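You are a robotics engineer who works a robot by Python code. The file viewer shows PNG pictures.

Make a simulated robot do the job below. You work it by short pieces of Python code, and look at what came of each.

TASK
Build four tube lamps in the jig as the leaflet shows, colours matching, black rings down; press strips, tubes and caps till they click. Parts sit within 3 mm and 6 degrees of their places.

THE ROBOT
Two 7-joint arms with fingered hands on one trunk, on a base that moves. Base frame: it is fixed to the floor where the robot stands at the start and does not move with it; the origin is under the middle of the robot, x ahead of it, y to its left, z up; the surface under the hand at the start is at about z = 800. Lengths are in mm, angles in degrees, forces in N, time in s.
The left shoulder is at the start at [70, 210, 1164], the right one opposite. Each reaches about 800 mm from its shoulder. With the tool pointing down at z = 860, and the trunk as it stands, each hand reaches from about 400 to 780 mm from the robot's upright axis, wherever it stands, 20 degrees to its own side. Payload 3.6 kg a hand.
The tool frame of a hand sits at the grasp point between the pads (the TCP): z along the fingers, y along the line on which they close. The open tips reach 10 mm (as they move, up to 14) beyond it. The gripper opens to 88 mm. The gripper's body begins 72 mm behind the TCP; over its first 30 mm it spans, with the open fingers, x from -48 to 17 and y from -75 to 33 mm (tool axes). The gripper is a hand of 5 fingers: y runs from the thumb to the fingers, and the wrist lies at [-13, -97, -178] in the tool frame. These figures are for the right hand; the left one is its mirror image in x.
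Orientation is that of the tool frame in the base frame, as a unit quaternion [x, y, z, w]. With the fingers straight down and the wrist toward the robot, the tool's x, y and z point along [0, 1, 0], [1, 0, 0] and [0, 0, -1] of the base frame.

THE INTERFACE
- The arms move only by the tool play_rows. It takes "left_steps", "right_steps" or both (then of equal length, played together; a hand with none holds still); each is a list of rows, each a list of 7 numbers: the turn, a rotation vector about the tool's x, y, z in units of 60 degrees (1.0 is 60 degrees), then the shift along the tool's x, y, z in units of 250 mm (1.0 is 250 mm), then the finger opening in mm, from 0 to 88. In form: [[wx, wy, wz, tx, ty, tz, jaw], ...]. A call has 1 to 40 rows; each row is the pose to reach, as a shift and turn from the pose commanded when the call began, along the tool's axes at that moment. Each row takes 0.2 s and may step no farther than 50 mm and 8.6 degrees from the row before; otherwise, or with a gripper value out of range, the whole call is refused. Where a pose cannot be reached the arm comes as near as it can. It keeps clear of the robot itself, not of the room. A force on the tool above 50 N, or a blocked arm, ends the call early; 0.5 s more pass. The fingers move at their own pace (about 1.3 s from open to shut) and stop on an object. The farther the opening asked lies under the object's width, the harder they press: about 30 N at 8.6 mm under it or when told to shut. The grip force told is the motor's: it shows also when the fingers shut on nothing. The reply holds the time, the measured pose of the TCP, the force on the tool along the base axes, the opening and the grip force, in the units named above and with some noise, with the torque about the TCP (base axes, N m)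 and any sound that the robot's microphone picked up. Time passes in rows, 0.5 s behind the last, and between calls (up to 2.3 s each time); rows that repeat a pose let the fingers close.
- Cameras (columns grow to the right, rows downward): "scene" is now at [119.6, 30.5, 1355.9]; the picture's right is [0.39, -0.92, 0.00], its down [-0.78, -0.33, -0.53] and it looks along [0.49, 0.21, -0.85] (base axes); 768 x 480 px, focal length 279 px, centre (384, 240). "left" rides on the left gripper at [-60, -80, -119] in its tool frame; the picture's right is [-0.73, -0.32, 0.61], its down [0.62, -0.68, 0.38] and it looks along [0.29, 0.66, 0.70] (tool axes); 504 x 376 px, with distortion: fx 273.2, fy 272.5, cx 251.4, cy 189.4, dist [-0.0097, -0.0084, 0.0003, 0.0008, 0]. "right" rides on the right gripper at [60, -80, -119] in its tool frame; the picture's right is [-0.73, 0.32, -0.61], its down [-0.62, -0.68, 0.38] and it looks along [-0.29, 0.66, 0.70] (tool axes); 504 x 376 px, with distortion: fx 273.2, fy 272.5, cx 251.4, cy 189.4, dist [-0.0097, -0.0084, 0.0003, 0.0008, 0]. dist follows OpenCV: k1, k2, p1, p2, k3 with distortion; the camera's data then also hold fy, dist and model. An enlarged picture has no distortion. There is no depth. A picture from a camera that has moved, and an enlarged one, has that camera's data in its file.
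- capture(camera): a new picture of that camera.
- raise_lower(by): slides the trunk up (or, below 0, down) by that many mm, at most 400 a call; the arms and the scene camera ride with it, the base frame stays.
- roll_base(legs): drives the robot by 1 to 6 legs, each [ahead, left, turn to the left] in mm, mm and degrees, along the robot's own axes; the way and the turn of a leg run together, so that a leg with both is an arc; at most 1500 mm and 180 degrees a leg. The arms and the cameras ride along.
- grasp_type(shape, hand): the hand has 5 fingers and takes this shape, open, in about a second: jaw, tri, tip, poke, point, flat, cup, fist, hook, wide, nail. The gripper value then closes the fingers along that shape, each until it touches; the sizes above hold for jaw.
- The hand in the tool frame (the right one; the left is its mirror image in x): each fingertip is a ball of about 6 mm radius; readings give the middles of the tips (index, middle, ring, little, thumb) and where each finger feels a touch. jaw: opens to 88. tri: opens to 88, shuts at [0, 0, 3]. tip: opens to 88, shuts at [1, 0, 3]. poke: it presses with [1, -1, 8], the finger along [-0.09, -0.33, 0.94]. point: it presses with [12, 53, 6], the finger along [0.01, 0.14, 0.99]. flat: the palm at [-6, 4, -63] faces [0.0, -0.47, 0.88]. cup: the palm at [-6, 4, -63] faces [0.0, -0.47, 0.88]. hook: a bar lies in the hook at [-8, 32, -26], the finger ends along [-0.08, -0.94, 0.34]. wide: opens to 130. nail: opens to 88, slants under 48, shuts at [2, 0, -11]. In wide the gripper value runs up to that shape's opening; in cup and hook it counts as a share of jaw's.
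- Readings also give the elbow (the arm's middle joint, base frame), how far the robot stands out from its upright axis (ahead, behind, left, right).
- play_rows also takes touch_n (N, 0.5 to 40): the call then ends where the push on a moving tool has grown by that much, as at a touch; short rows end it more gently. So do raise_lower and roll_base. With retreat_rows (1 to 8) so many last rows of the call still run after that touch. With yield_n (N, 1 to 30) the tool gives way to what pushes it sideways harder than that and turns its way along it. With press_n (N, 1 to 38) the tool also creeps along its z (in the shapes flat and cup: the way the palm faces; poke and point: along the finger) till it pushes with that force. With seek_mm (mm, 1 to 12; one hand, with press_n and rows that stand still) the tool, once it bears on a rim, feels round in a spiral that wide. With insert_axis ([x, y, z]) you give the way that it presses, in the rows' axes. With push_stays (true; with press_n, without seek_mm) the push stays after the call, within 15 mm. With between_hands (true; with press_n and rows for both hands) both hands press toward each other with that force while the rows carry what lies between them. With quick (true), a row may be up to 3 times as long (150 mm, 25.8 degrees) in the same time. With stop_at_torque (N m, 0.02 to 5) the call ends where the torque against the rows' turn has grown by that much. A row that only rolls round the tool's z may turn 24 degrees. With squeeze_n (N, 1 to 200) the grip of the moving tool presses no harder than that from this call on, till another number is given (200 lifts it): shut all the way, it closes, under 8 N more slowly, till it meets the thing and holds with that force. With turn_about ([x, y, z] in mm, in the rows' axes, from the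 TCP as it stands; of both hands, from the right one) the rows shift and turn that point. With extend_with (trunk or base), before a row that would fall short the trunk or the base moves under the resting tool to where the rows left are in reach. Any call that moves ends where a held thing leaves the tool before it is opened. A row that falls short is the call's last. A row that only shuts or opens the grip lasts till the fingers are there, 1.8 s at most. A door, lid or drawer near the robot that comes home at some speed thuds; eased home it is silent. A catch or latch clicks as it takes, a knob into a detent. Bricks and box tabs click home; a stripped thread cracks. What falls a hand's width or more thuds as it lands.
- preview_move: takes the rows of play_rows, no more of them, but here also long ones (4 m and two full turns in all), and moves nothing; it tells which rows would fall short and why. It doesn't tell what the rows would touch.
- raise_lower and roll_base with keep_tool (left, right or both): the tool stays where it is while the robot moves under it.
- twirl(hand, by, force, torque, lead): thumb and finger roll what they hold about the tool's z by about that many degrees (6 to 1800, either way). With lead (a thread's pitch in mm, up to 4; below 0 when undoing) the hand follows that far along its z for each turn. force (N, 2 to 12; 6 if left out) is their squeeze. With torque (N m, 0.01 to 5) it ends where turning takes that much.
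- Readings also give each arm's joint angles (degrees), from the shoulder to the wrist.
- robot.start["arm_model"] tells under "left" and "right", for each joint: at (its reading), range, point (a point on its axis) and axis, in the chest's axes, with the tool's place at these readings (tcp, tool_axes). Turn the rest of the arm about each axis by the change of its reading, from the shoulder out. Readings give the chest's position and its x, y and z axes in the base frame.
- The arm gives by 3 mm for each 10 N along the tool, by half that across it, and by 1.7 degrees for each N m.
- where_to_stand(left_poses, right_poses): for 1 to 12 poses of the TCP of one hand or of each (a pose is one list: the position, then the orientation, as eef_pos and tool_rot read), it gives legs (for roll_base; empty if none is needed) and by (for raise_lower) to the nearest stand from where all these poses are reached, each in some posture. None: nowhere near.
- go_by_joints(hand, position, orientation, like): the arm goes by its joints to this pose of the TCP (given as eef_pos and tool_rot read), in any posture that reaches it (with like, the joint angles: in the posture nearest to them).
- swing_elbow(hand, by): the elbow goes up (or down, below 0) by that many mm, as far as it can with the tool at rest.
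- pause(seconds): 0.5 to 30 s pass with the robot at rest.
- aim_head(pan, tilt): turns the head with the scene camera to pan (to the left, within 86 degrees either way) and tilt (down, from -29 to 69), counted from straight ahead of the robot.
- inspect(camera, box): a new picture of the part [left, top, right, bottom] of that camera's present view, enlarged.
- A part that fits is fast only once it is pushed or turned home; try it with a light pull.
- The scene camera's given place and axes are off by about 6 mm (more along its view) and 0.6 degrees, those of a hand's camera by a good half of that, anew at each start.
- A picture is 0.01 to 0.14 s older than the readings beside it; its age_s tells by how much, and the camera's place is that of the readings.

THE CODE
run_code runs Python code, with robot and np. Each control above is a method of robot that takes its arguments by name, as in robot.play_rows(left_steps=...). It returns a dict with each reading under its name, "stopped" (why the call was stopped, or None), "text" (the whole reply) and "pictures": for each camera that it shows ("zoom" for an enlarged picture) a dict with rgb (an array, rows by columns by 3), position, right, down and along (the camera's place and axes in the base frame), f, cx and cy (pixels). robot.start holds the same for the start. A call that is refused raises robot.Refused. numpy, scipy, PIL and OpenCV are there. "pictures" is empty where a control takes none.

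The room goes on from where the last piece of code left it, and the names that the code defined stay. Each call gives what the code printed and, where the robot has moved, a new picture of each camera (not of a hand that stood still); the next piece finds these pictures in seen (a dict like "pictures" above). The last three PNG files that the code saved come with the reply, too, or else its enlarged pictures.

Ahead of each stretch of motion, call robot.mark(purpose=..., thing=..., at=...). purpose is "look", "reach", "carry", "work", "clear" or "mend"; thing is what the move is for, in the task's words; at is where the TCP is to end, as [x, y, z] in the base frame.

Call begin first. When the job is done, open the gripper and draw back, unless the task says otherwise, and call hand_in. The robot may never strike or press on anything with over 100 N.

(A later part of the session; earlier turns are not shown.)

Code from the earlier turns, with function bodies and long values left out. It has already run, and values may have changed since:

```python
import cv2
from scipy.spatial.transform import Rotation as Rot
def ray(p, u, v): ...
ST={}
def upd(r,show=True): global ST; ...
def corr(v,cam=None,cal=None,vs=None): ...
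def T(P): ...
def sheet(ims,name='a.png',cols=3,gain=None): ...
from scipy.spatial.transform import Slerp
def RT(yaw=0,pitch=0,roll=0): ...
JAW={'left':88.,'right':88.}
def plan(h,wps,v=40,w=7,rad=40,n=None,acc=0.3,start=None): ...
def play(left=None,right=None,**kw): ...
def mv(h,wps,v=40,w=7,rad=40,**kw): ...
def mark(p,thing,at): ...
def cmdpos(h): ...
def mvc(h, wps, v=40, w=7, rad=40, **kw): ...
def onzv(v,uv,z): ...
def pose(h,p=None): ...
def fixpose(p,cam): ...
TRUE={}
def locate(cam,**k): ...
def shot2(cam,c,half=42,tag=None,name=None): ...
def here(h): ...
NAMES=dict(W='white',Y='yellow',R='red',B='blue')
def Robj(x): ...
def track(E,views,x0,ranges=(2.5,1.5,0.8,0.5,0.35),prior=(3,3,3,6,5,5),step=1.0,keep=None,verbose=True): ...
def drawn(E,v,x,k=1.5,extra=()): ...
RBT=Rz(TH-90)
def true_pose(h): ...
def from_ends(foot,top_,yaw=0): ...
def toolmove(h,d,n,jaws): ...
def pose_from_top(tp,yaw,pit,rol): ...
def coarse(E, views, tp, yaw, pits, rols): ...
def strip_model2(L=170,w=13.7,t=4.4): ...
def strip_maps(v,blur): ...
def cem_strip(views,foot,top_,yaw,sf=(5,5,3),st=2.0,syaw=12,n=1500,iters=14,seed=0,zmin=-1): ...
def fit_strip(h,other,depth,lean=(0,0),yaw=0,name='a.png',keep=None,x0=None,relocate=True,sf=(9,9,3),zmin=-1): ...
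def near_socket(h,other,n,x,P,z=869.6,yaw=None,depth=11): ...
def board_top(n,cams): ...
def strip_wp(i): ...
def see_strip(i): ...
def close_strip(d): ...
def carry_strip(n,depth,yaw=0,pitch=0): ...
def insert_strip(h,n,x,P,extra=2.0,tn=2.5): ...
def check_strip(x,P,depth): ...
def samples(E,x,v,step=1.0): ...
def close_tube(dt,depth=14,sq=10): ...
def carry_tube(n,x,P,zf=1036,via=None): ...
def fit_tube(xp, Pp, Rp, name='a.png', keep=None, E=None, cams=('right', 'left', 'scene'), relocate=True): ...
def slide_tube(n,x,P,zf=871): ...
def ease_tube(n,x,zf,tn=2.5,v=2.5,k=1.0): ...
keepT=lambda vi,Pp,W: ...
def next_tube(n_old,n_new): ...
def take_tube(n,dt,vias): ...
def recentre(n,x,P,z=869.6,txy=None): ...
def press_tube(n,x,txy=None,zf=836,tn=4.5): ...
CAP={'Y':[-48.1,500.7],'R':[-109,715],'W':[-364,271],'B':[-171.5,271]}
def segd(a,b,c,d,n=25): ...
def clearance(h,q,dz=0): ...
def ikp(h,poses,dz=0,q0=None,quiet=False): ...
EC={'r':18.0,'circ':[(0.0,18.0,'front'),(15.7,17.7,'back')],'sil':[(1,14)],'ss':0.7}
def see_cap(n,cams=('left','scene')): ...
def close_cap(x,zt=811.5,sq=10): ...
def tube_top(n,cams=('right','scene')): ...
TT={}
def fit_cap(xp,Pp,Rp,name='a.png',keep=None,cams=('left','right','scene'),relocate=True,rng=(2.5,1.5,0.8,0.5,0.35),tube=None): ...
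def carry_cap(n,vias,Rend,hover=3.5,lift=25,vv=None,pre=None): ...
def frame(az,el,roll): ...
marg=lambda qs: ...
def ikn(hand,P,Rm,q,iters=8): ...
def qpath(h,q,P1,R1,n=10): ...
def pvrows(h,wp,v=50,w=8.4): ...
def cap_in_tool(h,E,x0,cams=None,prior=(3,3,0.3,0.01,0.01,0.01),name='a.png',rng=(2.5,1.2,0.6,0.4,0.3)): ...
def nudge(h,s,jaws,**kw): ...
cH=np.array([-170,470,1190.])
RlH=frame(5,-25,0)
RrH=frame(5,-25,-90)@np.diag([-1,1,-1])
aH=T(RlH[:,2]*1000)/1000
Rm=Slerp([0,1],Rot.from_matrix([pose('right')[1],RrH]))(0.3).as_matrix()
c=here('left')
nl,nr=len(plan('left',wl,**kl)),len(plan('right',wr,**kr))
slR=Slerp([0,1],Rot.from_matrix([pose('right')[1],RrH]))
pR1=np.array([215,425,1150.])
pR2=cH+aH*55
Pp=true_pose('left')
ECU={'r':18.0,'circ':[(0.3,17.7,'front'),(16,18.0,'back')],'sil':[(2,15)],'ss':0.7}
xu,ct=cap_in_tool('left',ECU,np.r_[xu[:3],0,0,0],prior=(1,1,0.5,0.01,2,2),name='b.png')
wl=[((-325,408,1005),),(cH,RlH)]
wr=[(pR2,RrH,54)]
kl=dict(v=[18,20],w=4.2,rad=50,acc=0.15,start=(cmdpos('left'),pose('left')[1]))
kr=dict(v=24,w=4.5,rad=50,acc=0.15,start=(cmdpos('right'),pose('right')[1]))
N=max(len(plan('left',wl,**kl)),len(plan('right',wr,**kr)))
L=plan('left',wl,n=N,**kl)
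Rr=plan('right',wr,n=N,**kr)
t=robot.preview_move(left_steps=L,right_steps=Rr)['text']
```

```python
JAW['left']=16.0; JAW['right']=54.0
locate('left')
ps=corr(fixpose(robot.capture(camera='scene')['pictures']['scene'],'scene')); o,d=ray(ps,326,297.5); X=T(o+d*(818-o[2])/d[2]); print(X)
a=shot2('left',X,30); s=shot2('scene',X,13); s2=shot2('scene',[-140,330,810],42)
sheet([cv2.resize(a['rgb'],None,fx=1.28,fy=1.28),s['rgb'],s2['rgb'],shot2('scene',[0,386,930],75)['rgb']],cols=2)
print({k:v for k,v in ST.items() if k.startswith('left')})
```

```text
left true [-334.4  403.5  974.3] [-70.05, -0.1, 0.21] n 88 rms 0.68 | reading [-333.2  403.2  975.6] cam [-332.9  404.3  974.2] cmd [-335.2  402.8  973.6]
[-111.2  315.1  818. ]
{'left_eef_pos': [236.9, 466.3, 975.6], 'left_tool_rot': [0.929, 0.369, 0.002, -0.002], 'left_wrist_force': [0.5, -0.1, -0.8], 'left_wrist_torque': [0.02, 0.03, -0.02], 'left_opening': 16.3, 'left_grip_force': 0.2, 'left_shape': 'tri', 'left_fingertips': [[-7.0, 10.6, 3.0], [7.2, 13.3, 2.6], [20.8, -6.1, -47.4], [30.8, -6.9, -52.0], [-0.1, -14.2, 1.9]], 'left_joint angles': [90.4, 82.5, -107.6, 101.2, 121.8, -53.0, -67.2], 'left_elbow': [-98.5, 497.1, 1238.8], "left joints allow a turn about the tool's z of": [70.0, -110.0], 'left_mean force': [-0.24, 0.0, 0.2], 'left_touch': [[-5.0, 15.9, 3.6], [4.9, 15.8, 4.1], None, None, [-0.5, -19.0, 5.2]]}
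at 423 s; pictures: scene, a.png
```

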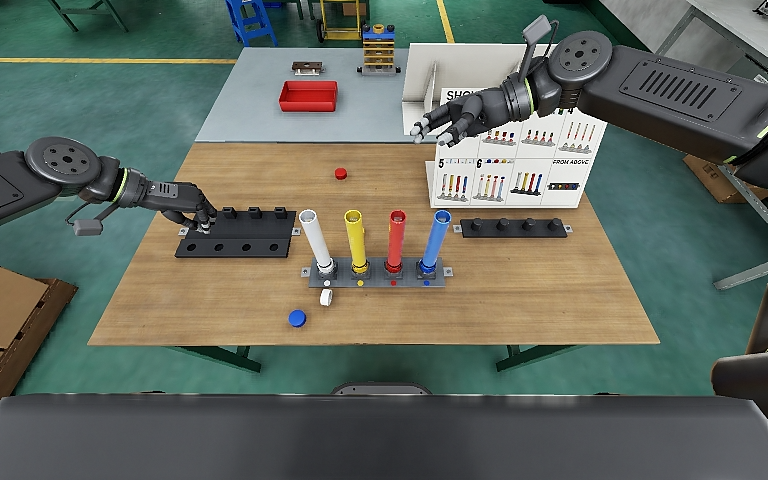

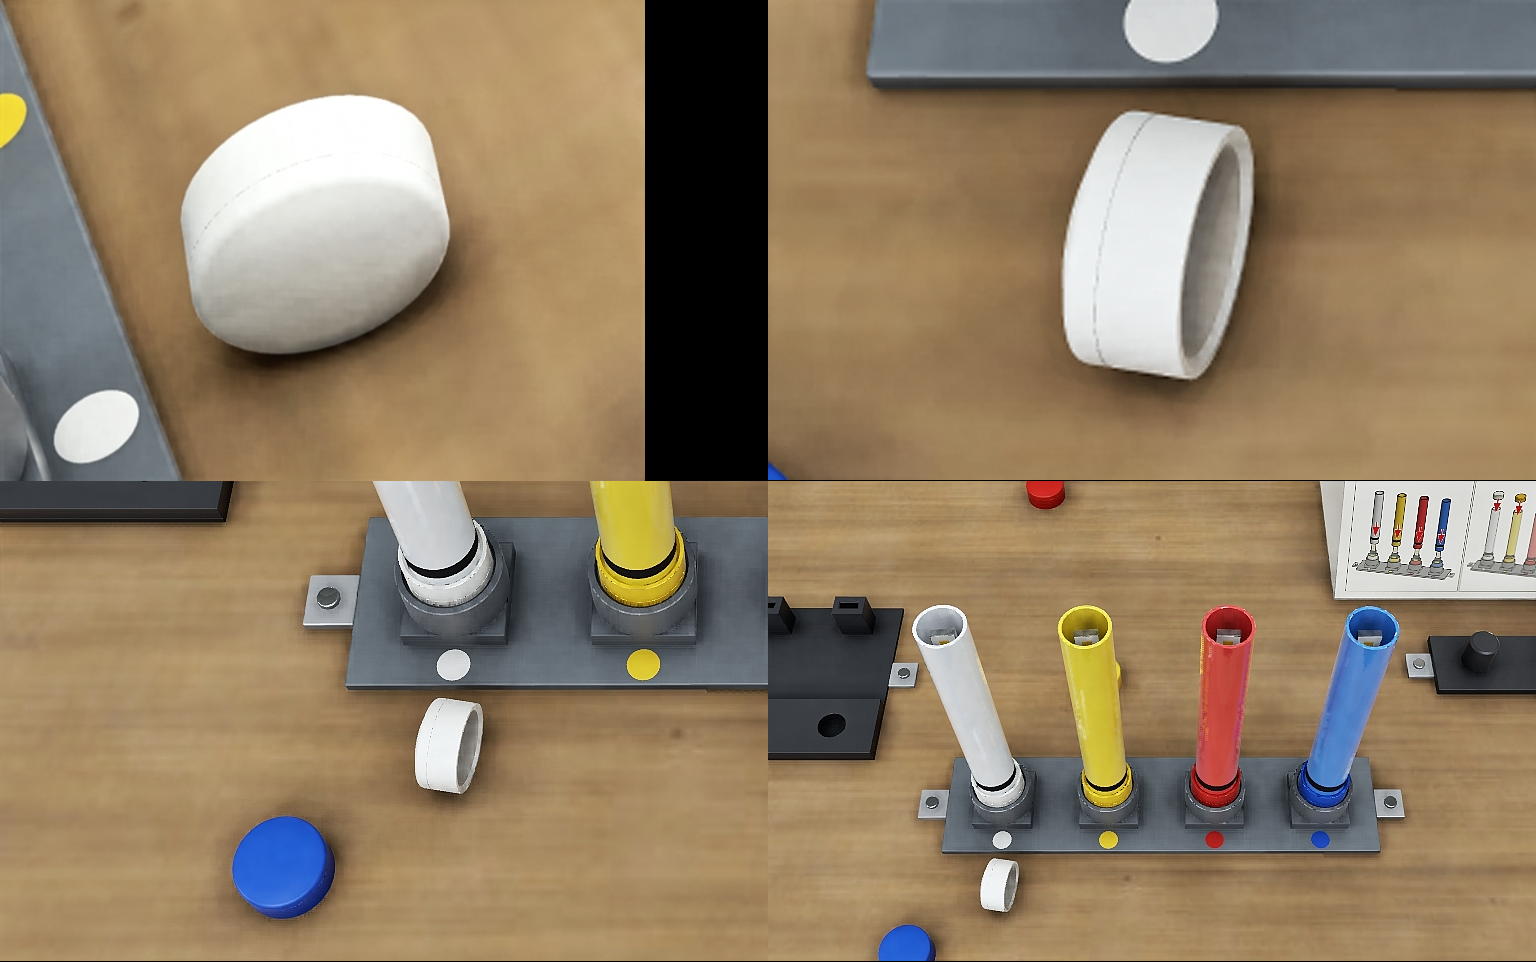

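```python
best=[]
for psi in (-8,-14,-20,-26):
    ax=np.array([np.cos(np.radians(psi)),np.sin(np.radians(psi)),0]); x0=np.r_[X+8*ax,psi,-90,0]; x0[2]=818
    xs=track(EC,[a,s],x0,ranges=(3,2,1.2,0.6,0.4,0.3),step=0.7,prior=(3,3,0.1,8,0.1,0.01)); best.append(xs)
xs=best[1]; axo=-Robj(xs)@[0,0,1]; print(axo,np.degrees(np.arctan2(axo[1],axo[0])))
sheet([drawn(EC,a,xs),drawn(EC,s,xs,k=1)],cols=2)
vb=shot2('scene',np.r_[CAP['B'],808],12); vb2=shot2('left',np.r_[CAP['B'],808],24)
xb=track(EC,[vb,vb2],np.r_[CAP['B'],800,0,0,0],ranges=(3,2,1.2,0.6,0.4,0.3),step=0.7,prior=(3,3,0.01,0.01,0.01,0.01))
print(T(onzv(s,np.array([[900-768,85.],[1500-768,88]]),800)))
```

```text
pose [-101.99, 314.68, 817.41, -8.94, -89.54, -0.0] inliers [(196, 198), (111, 198)]
pose [-101.99, 314.67, 817.42, -8.96, -89.52, 0.0] inliers [(194, 198), (111, 198)]
pose [-101.98, 314.68, 817.42, -8.97, -89.53, 0.0] inliers [(195, 198), (113, 198)]
pose [-101.99, 314.68, 817.41, -8.95, -89.51, 0.0] inliers [(196, 198), (107, 198)]
[ 1.  -0.2 -0. ] -8.961636778987923
pose [-171.92, 269.88, 799.93, 0.0, 0.0, 0.0] inliers [(197, 198), (188, 197)]
[[-155.4  347.3  800. ]
 [ -65.1  346.6  800. ]]
at 423 s; pictures: a.png
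```

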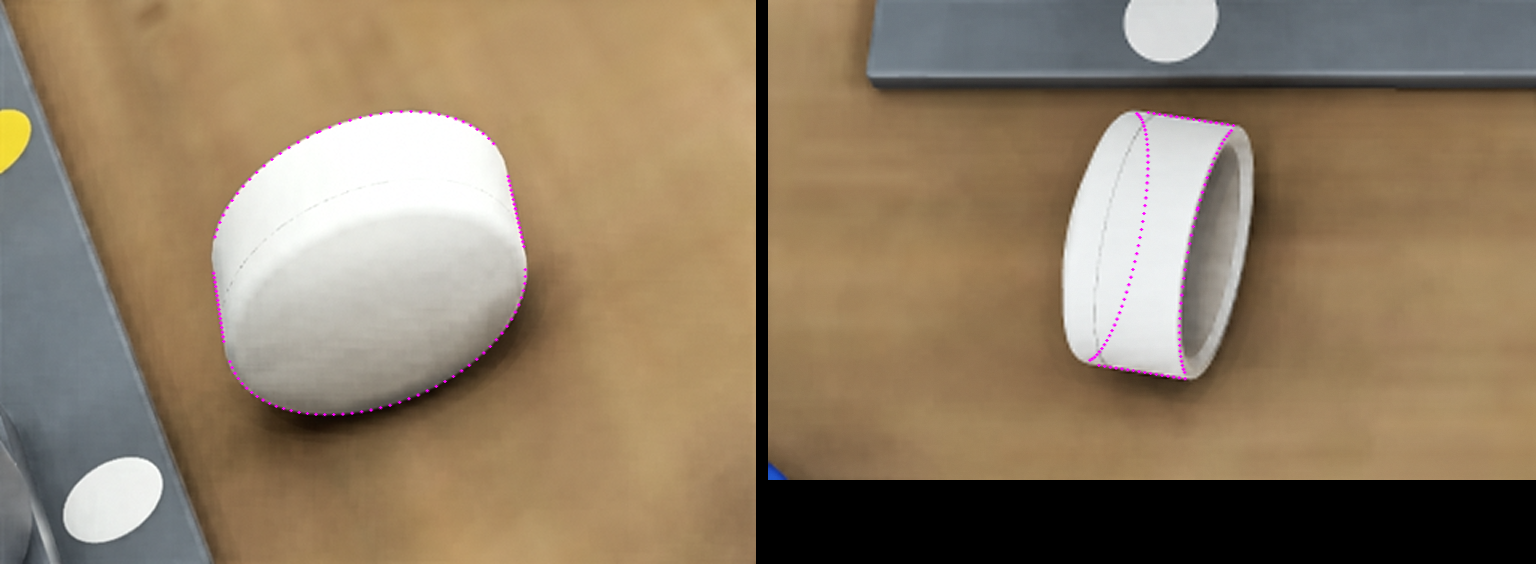

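```python
CAP['B']=list(xb[:2])
ao=np.array([np.cos(np.radians(-9)),np.sin(np.radians(-9)),0]); face=np.array([-102.0,314.7,0])-16*ao
for rl in (-12,12):
    R=RT(-99,0,rl); print(rl,T(R@[13,-97,-178]),T(R@[0,-37.5,3]))
rl=-12 if T(RT(-99,0,-12)@[13,-97,-178])[1]<T(RT(-99,0,12)@[13,-97,-178])[1] else 12
Rtip=RT(-99,0,rl); th0=face-13*ao+[0,0,831]; p0=th0-T(Rtip@[0,-37.5,3]); p1=p0+28*ao; print(p0,p1)
CH=np.array(ST['chest position'])
ikp('left',[((-230,320,900),RT(-88,0,rl*0.6)),(p0+[-8,-6,36],Rtip),(p0,Rtip),(p1,Rtip),((-84,312,835),RT(-65)),((-84,312,811),RT(-65)),((-100,300,900),RT(-70)),((-115,330,1070),RT(-70))])
```

```text
-12 [-88.   64.3 171.4] [-37.1   5.3  -2.9]
12 [-99.6  -8.8 176.8] [-36.9   6.5  -2.9]
[-93.7 312.8 833.9] [-66.  308.4 833.9]
   [-230  320  900] [-88.  -0.   7.] [  81.   80. -116.  121.  105.  -34.  -69.] err 0.0 elb [-490.  114. 1225.] clr ('palm', 85) ('palm', 85) minJ6 34
   [-102.  307.  870.] [-99.  -0.  12.] [  75.   59. -117.  125.   70.  -25.  -36.] err 0.0 elb [-440.  210. 1191.] clr ('palm', 19) ('palm', 19) minJ6 25
   [-94. 313. 834.] [-99.  -0.  12.] [  71.   54. -117.  118.   68.  -22.  -36.] err 0.0 elb [-425.  224. 1171.] clr ('palm', 14) ('palm', 14) minJ6 22
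   [-66. 308. 834.] [-99.  -0.  12.] [  67.   51. -113.  119.   59.  -25.  -27.] err 0.0 elb [-411.  233. 1155.] clr ('palm', 14) ('palm', 20) minJ6 22
   [-84 312 835] [-65.  -0.   0.] [ 51.  56. -96. 122.  40. -35.  15.] err 0.1 elb [-431.  188. 1125.] clr ('palm', 8) ('palm', 8) minJ6 26
   [-84 312 811] [-65.  -0.   0.] [ 48.  55. -96. 118.  38. -32.  15.] err 0.0 elb [-424.  188. 1114.] clr ('palm', 8) ('palm', 8) minJ6 32
   [-100  300  900] [-70.  -0.   0.] [ 61.  64. -97. 132.  54. -38.   6.] err 0.1 elb [-454.  177. 1169.] clr ('palm', 9) ('palm', 18) minJ6 33
   [-115  330 1070] [-70.  -0.   0.] [ 84.  70. -84. 137.  91. -55.  -3.] err 0.0 elb [-469.  172. 1239.] clr ('palm', 9) ('thumb', 65) minJ6 39
at 423 s; pictures: none, as the robot has not moved
```

```python
Robs=RT(68,28); slR=Slerp([0,1],Rot.from_matrix([pose('right')[1],Robs]))
wl=[((-225,322,905),RT(-88,0,8),50),(p0+[-6,-4,30],Rtip,62)]
wr=[((215,425,1150),slR(0.45).as_matrix(),54),((300,390,1012),Robs,50)]
kl=dict(v=[24,14],w=4,rad=40,acc=0.2); kr=dict(v=26,w=5,rad=50,acc=0.2)
N=max(len(plan('left',wl,**kl)),len(plan('right',wr,**kr))); L=plan('left',wl,n=N,**kl); Rr=plan('right',wr,n=N,**kr); print(N)
t=robot.preview_move(left_steps=L,right_steps=Rr)['text']; print(t[:100]); assert t.startswith('every')
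mark('mend','white cap',p1); play(left=L,right=Rr)
locate('left'); locate('right'); print(ST['left_fingertips'])
sheet([shot2('right',[-115,350,920],60)['rgb'],shot2('scene',[-115,340,900],45)['rgb']],cols=2)
```

```text
24
every row is in reach
left fingertips at the last pose, as now bent (base frame): [[237.0, 211.0, 85
left: uvz [-100.   310.6  861. ] ypr [-98.49, -0.13, 12.01] F [-0.1 -0.1  0. ] M [0.01, -0.0, 0.01] open 60.2 grip 0.1 q [73.0, 58.0, -116.0, 123.0, 68.0, -25.0, -35.0] elbow [-440.   212.5 1185.9]
right: uvz [ 301.4  392.4 1011.5] ypr [68.25, 28.26, -0.3] F [ 0.6 -0.5  0.5] M [-0.01, 0.0, 0.0] open 50.5 grip 0.0 q [63.0, 87.0, -85.0, 106.0, 157.0, -44.0, -95.0] elbow [ 530.    70.7 1231.1]
t 429.3 stopped None chest [  15.9  -32.6 1249.4] {"left joints allow a turn about the tool's z of": [190.0, -140.0], "right joints allow a turn about the tool's z of": [30.0, -60.0]} 
left true [-101.3  309.9  861.6] [-98.61, -0.17, 12.07] n 85 rms 0.8 | reading [-100.2  310.6  861. ] cam [-99.3 310.4 860.9] cmd [-100.2  309.5  861.9]
right true [ 302.3  393.1 1011.2] [68.23, 28.25, -0.18] n 77 rms 0.86 | reading [ 301.3  392.3 1011.6] cam [ 301.7  392.9 1011.3] cmd [ 300.7  392.4 1010.8]
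[[-8.1, 35.9, 3.6], [6.8, 36.1, 3.0], [20.8, -6.1, -47.4], [30.4, -7.0, -52.4], [0.4, -36.9, 2.3]]
at 429 s; pictures: scene, right, left, a.png
```

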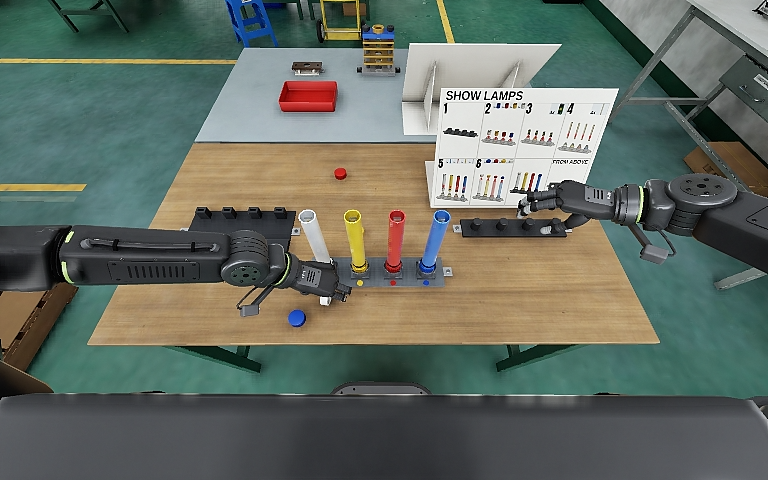

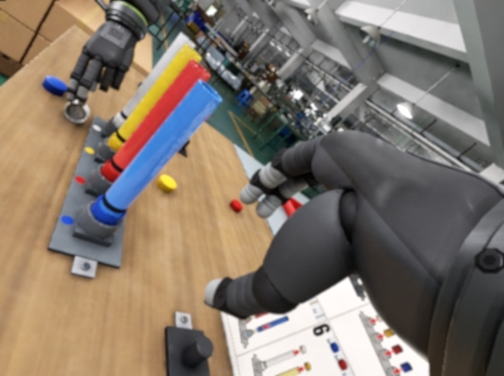

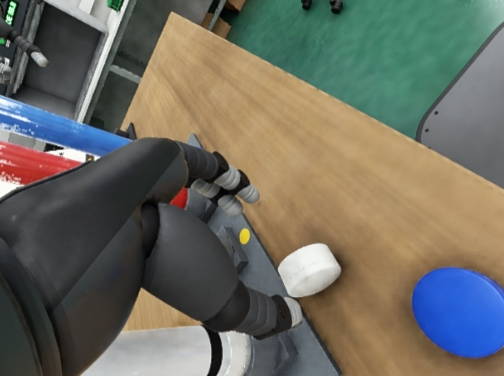

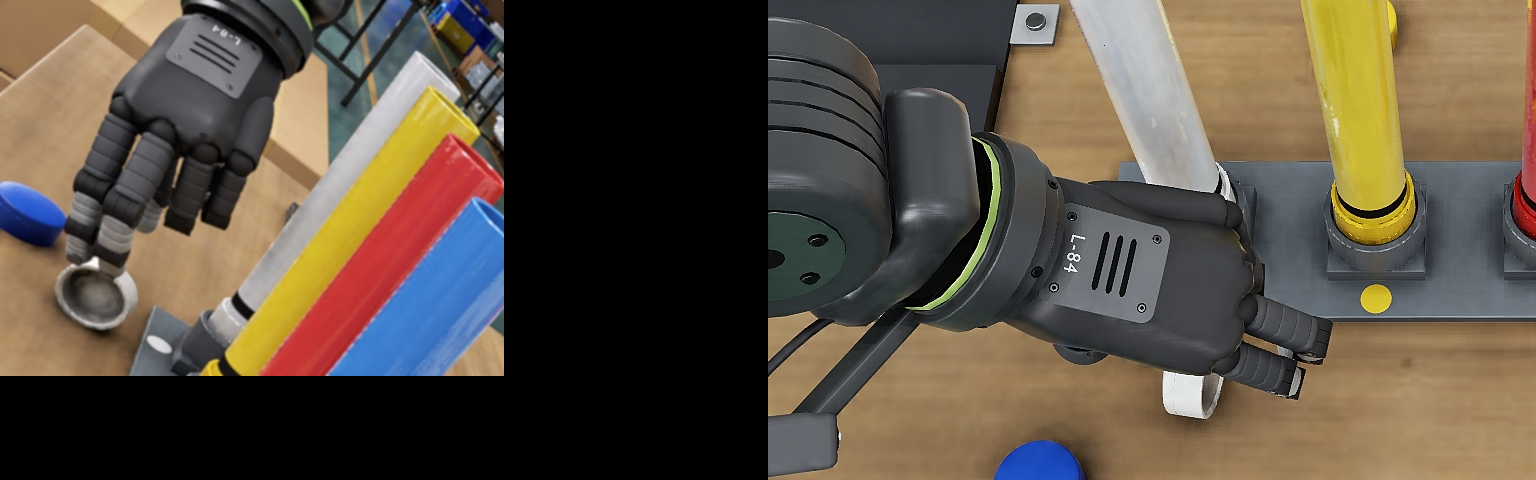

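```python
off=T(pose('left')[0])-true_pose('left')
r=mv('left',[(p0+off,Rtip),(p1+off,)],v=[5,2.2],w=1,rad=4,touch_n=6); print(r.get('heard'))
locate('left')
sheet([shot2('right',[-90,312,815],30)['rgb'],shot2('left',[-90,312,815],70)['rgb']],cols=2)
```

```text
left: uvz [-65.6 308.7 833.7] ypr [-99.09, -0.17, 12.03] F [-0.2 -0.2 -0.3] M [0.02, -0.03, -0.01] open 60.4 grip 0.0 q [66.0, 51.0, -112.0, 119.0, 58.0, -26.0, -26.0] elbow [-413.8  231.7 1152. ]
t 433.8 stopped None chest [  16.2  -32.5 1249.4] {"left joints allow a turn about the tool's z of": [190.0, -140.0]} 
None
left true [-66.  307.9 834.4] [-99.1, -0.22, 12.02] n 83 rms 0.74 | reading [-66.  308.5 833.7] cam [-64.4 309.5 833.6] cmd [-64.7 307.5 834.3]
at 434 s; pictures: scene, left, a.png
```

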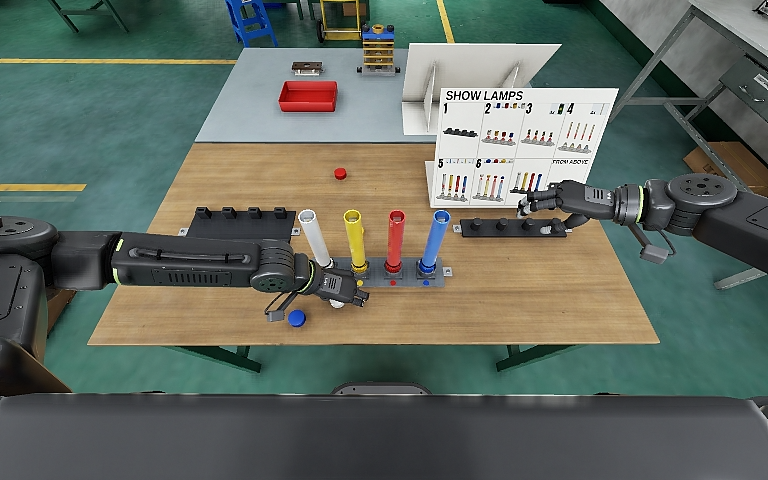

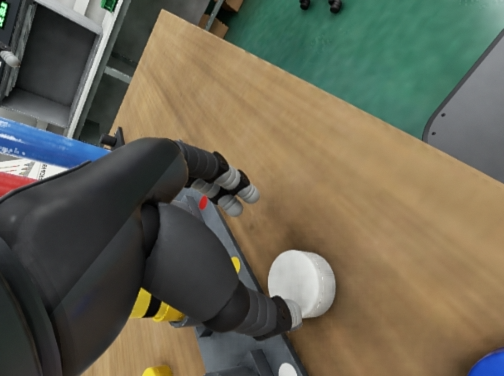

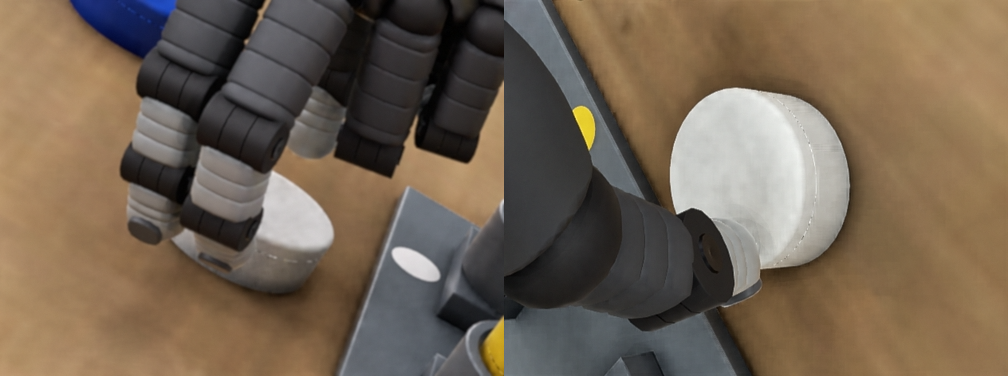

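```python
pl=corr(fixpose(robot.capture(camera='left')['pictures']['left'],'left'),vs=TRUE['left'][1][2]); o,d=ray(pl,302,284); X=T(o+d*(808-o[2])/d[2]); print(X)
locate('right',verbose=False)
x,ct=cap_in_tool('left',EC,np.r_[X[:2],800,0,0,0],cams=('left','right'),prior=(3,3,0.01,0.01,0.01,0.01),rng=(4,2.5,1.2,0.6,0.4,0.3),name='b.png')
CAP['W']=list(x[:2]); g=np.r_[x[:2],811.6]; off=T(pose('left')[0])-true_pose('left'); YW=-70
wl=[(np.r_[g[:2],835]+off,RT(YW),54),(g+off,None,46)]
ikp('left',[(w_[0],RT(YW)) for w_ in wl])
r=mv('left',wl,v=[6,4],w=4,rad=5,touch_n=6)
locate('left'); x,ct=cap_in_tool('left',EC,x,cams=('left','right'),prior=(3,3,0.01,0.01,0.01,0.01))
```

```text
[-86.2 313.5 808. ]
pose [-84.87, 314.41, 800.21, -0.0, 0.0, 0.0] inliers [(165, 198), (154, 198)]
centre in tool [ -2.1 -19.5  26.4] tips [[-8.1, 35.9, 3.6], [6.8, 36.1, 3.0], [1.2, -38.2, 1.5]]
   [-84. 315. 834.] [-70.  -0.   0.] [ 55.  56. -99. 120.  48. -32.   6.] err 0.1 elb [-428.  197. 1134.] clr ('palm', 3) ('palm', 3) minJ6 27
   [-84. 315. 811.] [-70.  -0.   0.] [  53.   54. -100.  116.   46.  -29.    6.] err 0.0 elb [-422.  198. 1123.] clr ('palm', 3) ('palm', 3) minJ6 29
left: uvz [-83.1 314.5 812.4] ypr [-70.3, 0.19, -0.02] F [-0.1  0.6  0. ] M [-0.01, 0.0, -0.02] open 47.0 grip 0.1 q [52.0, 54.0, -99.0, 117.0, 45.0, -30.0, 6.0] elbow [-423.3  196.9 1120.1]
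t 437.6 stopped None chest [  16.   -32.7 1249.4] {"left joints allow a turn about the tool's z of": [220.0, -70.0]} 
left true [-83.6 314.3 813.4] [-70.33, 0.12, 0.01] n 16 rms 0.81 | reading [-83.4 314.3 812.4] cam [-82.2 315.  812.5] cmd [-83.6 314.6 811.2]
pose [-85.06, 314.14, 800.59, 0.0, 0.0, 0.0] inliers [(173, 198), (153, 198)]
centre in tool [ 0.4 -1.4  4.8] tips [[-6.9, 29.6, 3.0], [6.8, 29.8, 2.8], [-0.1, -29.8, 2.2]]
at 438 s; pictures: scene, left, b.png, a.png
```

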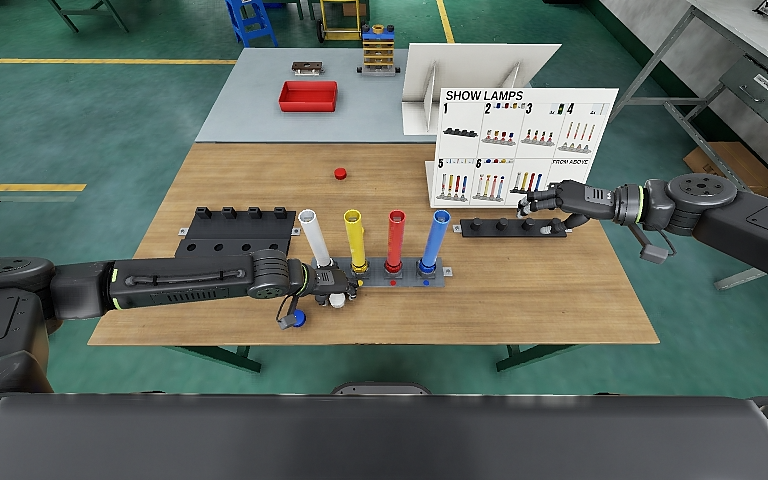

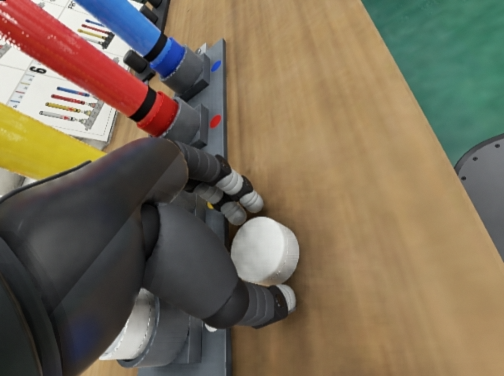

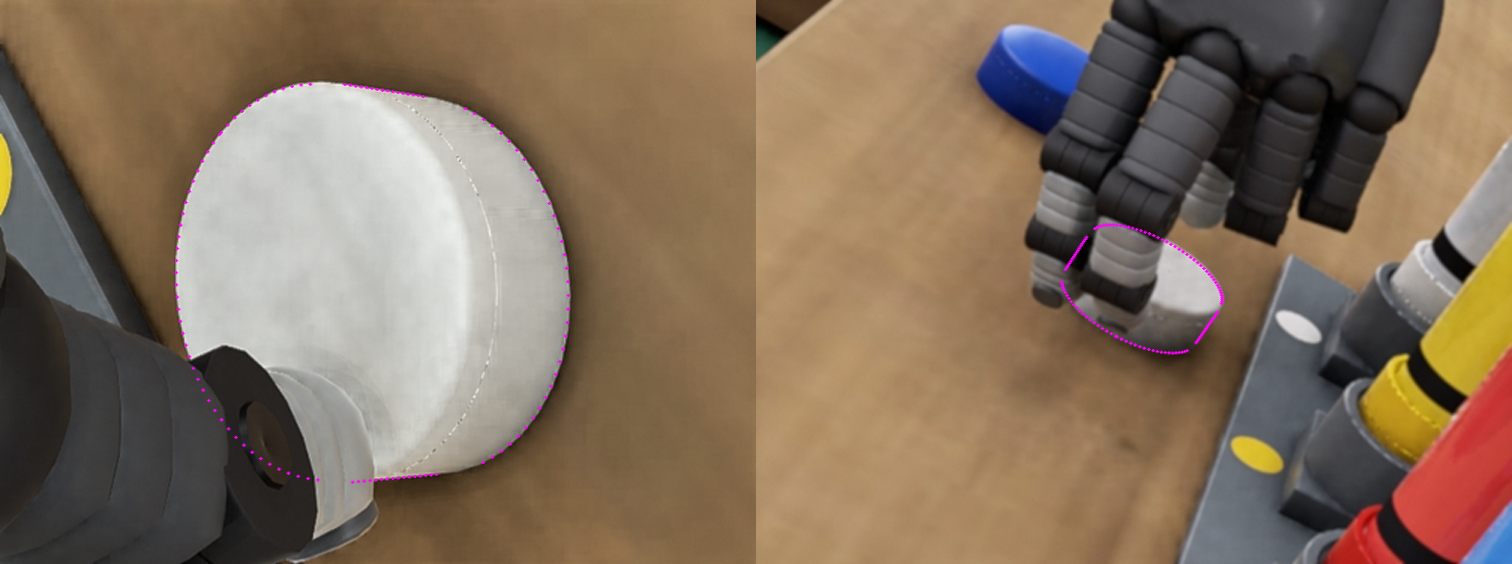

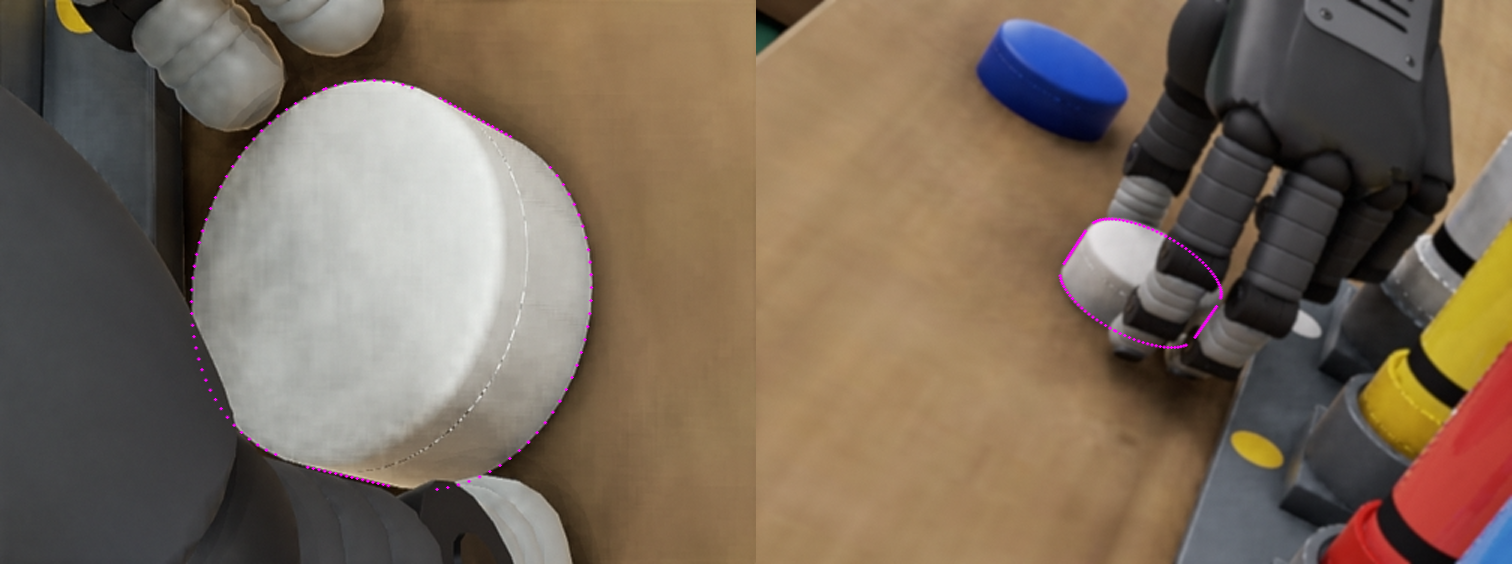

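```python
nudge('left',[0.4,-1.6,1.7],[43,40,40,30],squeeze_n=7); print(ST['left_fingertips'],ST.get('left_touch'))
def brief2(r): print({k:v for k,v in r.items() if k in ('left_opening','left_grip_force','left_touch','time','stopped')})
locate('left'); x,ct=cap_in_tool('left',EC,x,cams=('left','right'),prior=(2,2,0.3,0.01,1,1),name='b.png')
```

```text
left: uvz [-83.8 313.9 810.2] ypr [-70.29, 0.12, 0.03] F [ 0.1 -0.3  0.2] M [-0.0, -0.05, -0.02] open 31.0 grip 5.4 q [52.0, 54.0, -99.0, 117.0, 45.0, -30.0, 6.0] elbow [-422.8  195.6 1119. ]
t 439.5 stopped None chest [  16.   -32.6 1249.4] {'left_mean force': [0.29, 0.1, -0.13], 'left_touch': [[-6.3, 16.7, 3.0], [4.9, 17.4, 2.8], None, None, [0.6, -17.4, 2.2]], 'right_mean force': [0.02, 0.05, 0.04], "left joints allow a turn about the tool's z of": [220.0, -70.0]} 
[[-7.7, 21.5, 3.1], [7.0, 22.4, 3.4], [20.6, -6.9, -51.6], [30.1, -7.1, -55.4], [-0.5, -20.6, 2.2]] [[-6.3, 16.7, 3.0], [4.9, 17.4, 2.8], None, None, [0.6, -17.4, 2.2]]
left true [-84.3 314.1 810.7] [-70.32, 0.1, 0.08] n 18 rms 0.58 | reading [-83.8 313.3 810.3] cam [-83.6 315.5 809.9] cmd [-85.3 314.3 810.3]
pose [-83.86, 314.56, 800.92, -0.0, 0.91, -0.84] inliers [(127, 198), (148, 198)]
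centre in tool [0.3 0.7 1.8] tips [[-7.7, 21.5, 3.1], [7.0, 22.4, 3.4], [-0.5, -20.6, 2.2]]
at 440 s; pictures: scene, left, b.png
```

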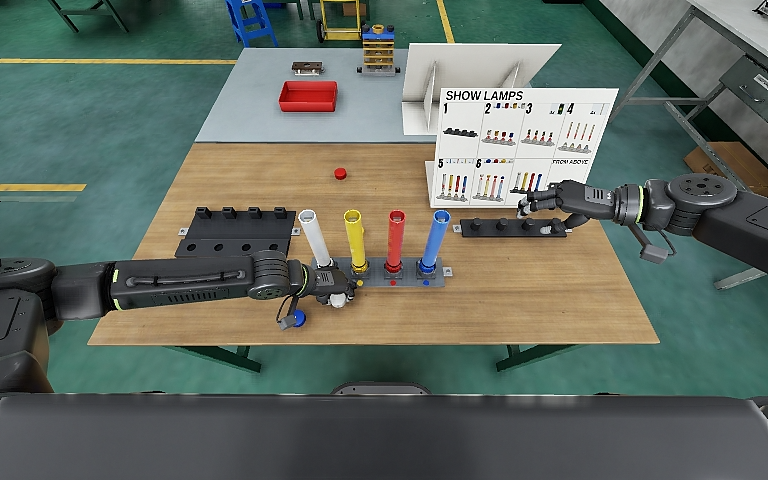

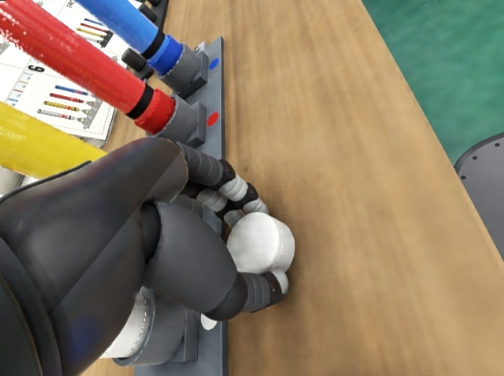

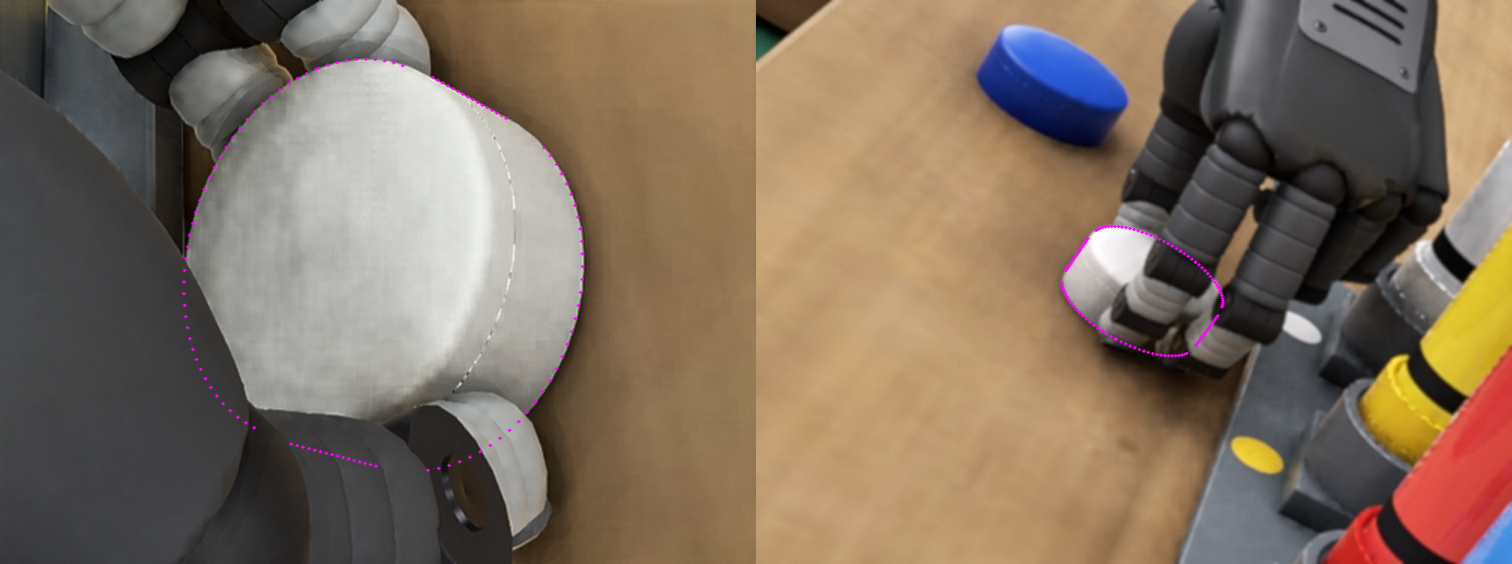

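```python
c=here('left'); Pp=true_pose('left'); mark('carry','white cap',[*TT['W'][:2],1033])
r=mvc('left',[(c+[0,0,3],),(c+[-3,-8,6],)],v=3,w=2,rad=2)
def watch(k,sec=1.0):
    for i in range(k):
        r=upd(robot.pause(seconds=sec),False); tp=np.array(r['left_fingertips'])[[0,1,4]]
        print(r['time'],r['left_opening'],r['left_grip_force'],tp.tolist(),r.get('left_touch'),r.get('heard'))
        if not r.get('left_touch'): break
watch(6,2.0)
locate('left'); x,ct=cap_in_tool('left',EC,x+np.r_[true_pose('left')-Pp,0,0,0],cams=('left',),prior=(2,2,0.3,0.01,1,1),name='b.png')
```

```text
left: uvz [-88.1 306.9 816. ] ypr [-70.33, 0.17, 0.04] F [-0.2 -0.1  0.4] M [0.03, -0.01, 0.04] open 32.2 grip 7.0 q [51.0, 56.0, -98.0, 119.0, 44.0, -31.0, 7.0] elbow [-426.8  190.9 1120.6]
t 441.2 stopped None chest [  16.   -32.7 1249.4] {'left_touch': [[-5.1, 18.6, 3.3], [4.5, 17.6, 3.4], None, None, [-0.1, -16.8, 1.5]], "left joints allow a turn about the tool's z of": [230.0, -70.0]} 
443.2 32.2 7.1 [[-6.5, 20.8, 2.5], [7.0, 22.4, 3.4], [-0.5, -20.6, 2.2]] [[-5.7, 17.9, 2.5], [4.7, 18.1, 3.1], None, None, [0.3, -17.3, 1.8]] None
445.2 32.2 6.8 [[-6.5, 20.8, 2.5], [7.0, 22.4, 3.4], [-0.5, -20.6, 2.2]] [[-4.7, 18.0, 2.9], [4.8, 18.4, 2.7], None, None, [0.8, -17.1, 1.9]] None
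447.2 31.2 5.2 [[-6.5, 20.8, 2.5], [8.4, 22.2, 3.1], [0.0, -22.3, 2.1]] [[-4.6, 18.0, 2.5], [5.7, 17.6, 3.1], None, None, [-0.4, -17.6, 2.2]] None
449.2 29.7 3.2 [[-7.0, 21.0, 4.4], [7.5, 21.7, 3.0], [0.1, -21.1, 1.5]] [[-4.9, 18.6, 2.9], [5.2, 18.2, 2.8], None, None, [-0.1, -17.0, 2.6]] None
451.2 30.5 4.3 [[-8.2, 20.9, 2.7], [7.0, 21.7, 3.9], [-0.5, -21.2, 3.1]] [[-4.9, 16.9, 2.7], [4.9, 17.8, 3.6], None, None, [-0.4, -16.6, 3.0]] None
453.2 31.7 6.1 [[-7.0, 20.1, 3.9], [7.0, 21.0, 3.5], [0.2, -22.4, 1.4]] [[-5.3, 17.0, 2.8], [4.8, 16.5, 3.2], None, None, [0.2, -16.8, 2.6]] None
left true [-88.3 306.3 816.3] [-70.32, 0.11, 0.08] n 15 rms 0.6 | reading [-88.  306.7 816.4] cam [-87.8 306.1 815. ] cmd [-87.9 306.4 816.2]
pose [-88.01, 307.1, 806.19, -0.0, -0.13, 0.73] inliers [(127, 198)]
centre in tool [0.6 0.5 2.1] tips [[-7.0, 20.1, 3.9], [7.0, 21.0, 3.5], [0.2, -22.4, 1.4]]
at 453 s; pictures: scene, left, b.png
```

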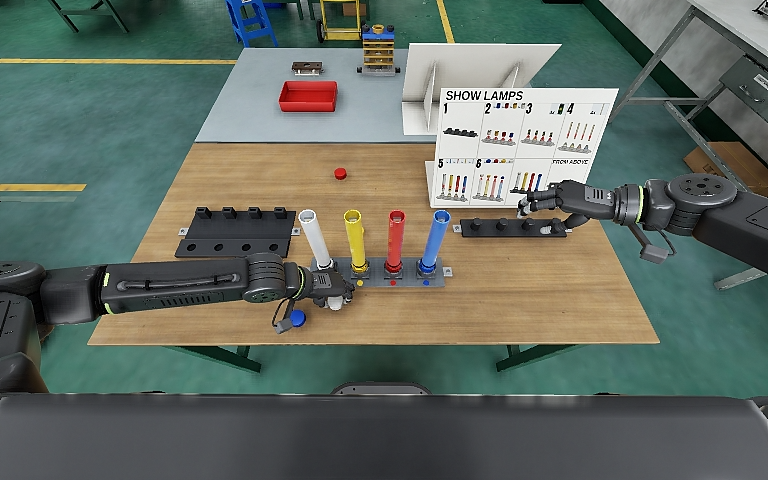

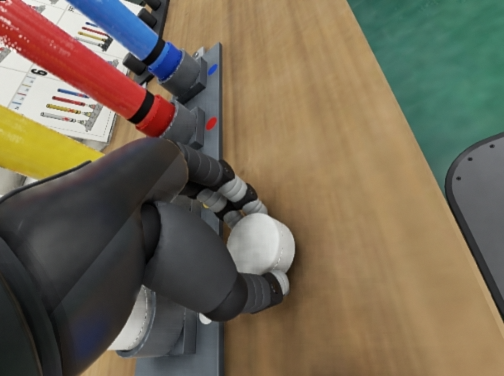

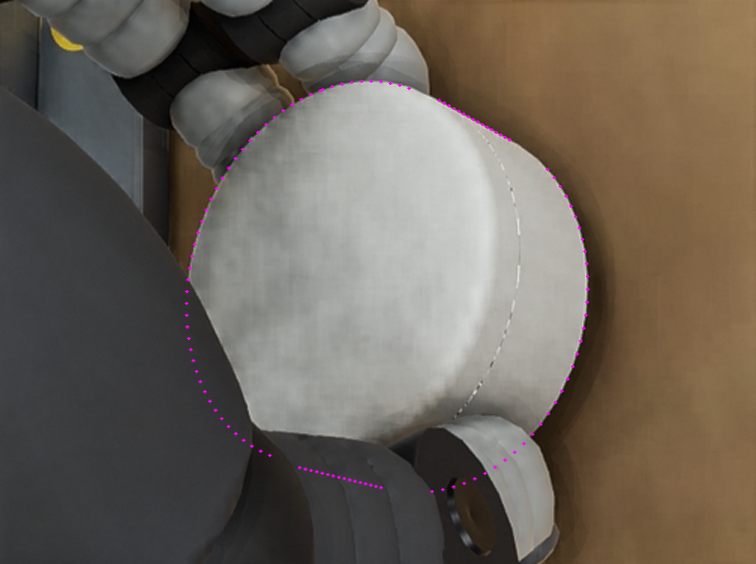

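```python
def cap_carry(n,x,vias,Rend,hover=3.2,v=None,w=3.5,acc=0.15):
    P=true_pose('left'); Rp=TRUE['left'][1][1] if TRUE['left'][1] else pose('left')[1]
    D=RBT.T@Rend@Rp.T@RBT; t1=np.r_[TT[n][:2],1033.8+hover]+D@(P-x[:3]); mark('carry',NAMES[n]+' cap',t1-[0,0,hover+12])
    wp=[(np.array(a_[0],float),)+tuple(a_[1:]) for a_ in vias]+[(t1+[0,0,17],Rend),(t1,)]
    ikp('left',[(w_[0],w_[1] if len(w_)>1 and w_[1] is not None else Rend) for w_ in wp])
    rows=plan('left',wp,v=v or [16]*len(vias)+[14,6],w=w,rad=[25]*len(vias)+[10],acc=acc,start=(cmdpos('left'),pose('left')[1])); print(len(rows))
    t=robot.preview_move(left_steps=rows[:40])['text']; print(t[:200]); assert t.startswith('every') and len(rows)<=40
    r=play(left=rows); print(ST['left_fingertips'],r.get('left_touch'),r.get('heard'))
    return x,P,Rp
n='W'
x,P,Rp=cap_carry('W',x,[((-106,300,900),RT(-74)),((-110,306,1010),RT(-78)),((-113,335,1066),RT(-76))],RT(-72))
x,P,Rp=fit_cap(x,P,Rp,tube=TT[n]); print(x[:3]-TT[n])
```

```text
[-106.  300.  900.] [-74.  -0.   0.] [ 63.  65. -99. 131.  61. -36.  -3.] err 0.1 elb [-456.  177. 1176.] clr ('palm', 14) ('palm', 17) minJ6 31
   [-110.  306. 1010.] [-78.  -0.   0.] [ 78.  70. -92. 138.  85. -48. -12.] err 0.2 elb [-468.  170. 1223.] clr ('palm', 14) ('palm', 32) minJ6 37
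   [-113.  335. 1066.] [-76.  -0.   0.] [ 85.  68. -86. 134.  96. -54. -12.] err 0.1 elb [-465.  179. 1241.] clr ('palm', 34) ('thumb', 56) minJ6 48
   [-115.  385. 1064.] [-72.  -0.   0.] [ 85.  63. -86. 124.  96. -54. -13.] err 0.0 elb [-452.  201. 1239.] clr ('thumb', 34) ('thumb', 34) minJ6 54
   [-115.  385. 1047.] [-72.  -0.   0.] [ 84.  63. -88. 124.  94. -53. -14.] err 0.0 elb [-452.  201. 1234.] clr ('thumb', 20) ('thumb', 20) minJ6 53
27
every row is in reach
left fingertips at the last pose, as now bent (base frame): [[316.0, 239.0, 1044.0], [326.0, 248.0, 1044.0], [320.0, 277.0, 1099.0], [326.0, 285.0, 1103.0], [293.0, 276.0, 1045.0
left: uvz [-115.1  385.6 1047. ] ypr [-72.08, 0.02, -0.05] F [ 0.8 -0.2  0.3] M [-0.03, -0.01, -0.03] open 29.8 grip 0.7 q [85.0, 64.0, -88.0, 125.0, 94.0, -53.0, -13.0] elbow [-455.5  202.8 1233.2]
t 459.2 stopped None chest [  15.1  -31.3 1246.7] {'left_touch': [[-5.2, 17.1, 2.7], [5.1, 17.1, 3.5], None, None, [0.5, -16.7, 2.9]], "left joints allow a turn about the tool's z of": [110.0, -180.0]} 
[[-7.0, 20.1, 3.9], [8.2, 22.4, 2.6], [21.0, -6.1, -47.5], [30.1, -7.0, -52.7], [0.0, -23.6, 3.2]] [[-5.2, 17.1, 2.7], [5.1, 17.1, 3.5], None, None, [0.5, -16.7, 2.9]] None
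left true [-116.2  385.5 1047.2] [-72.09, -0.01, -0.04] n 77 rms 0.59 | reading [-115.4  385.7 1047.1] cam [-114.4  385.2 1046.7] cmd [-115.2  385.5 1047.1]
pose [-116.13, 386.35, 1036.13, 0.0, -0.54, -1.79] inliers [(85, 198), (102, 198), (179, 198)]
pred [-115.9  386.2 1037.     0.    -0.1    0.6] foot in tool [ 0.8  0.3 11. ]
[-1.6  0.3  2.1]
at 459 s; pictures: scene, left, a.png
```

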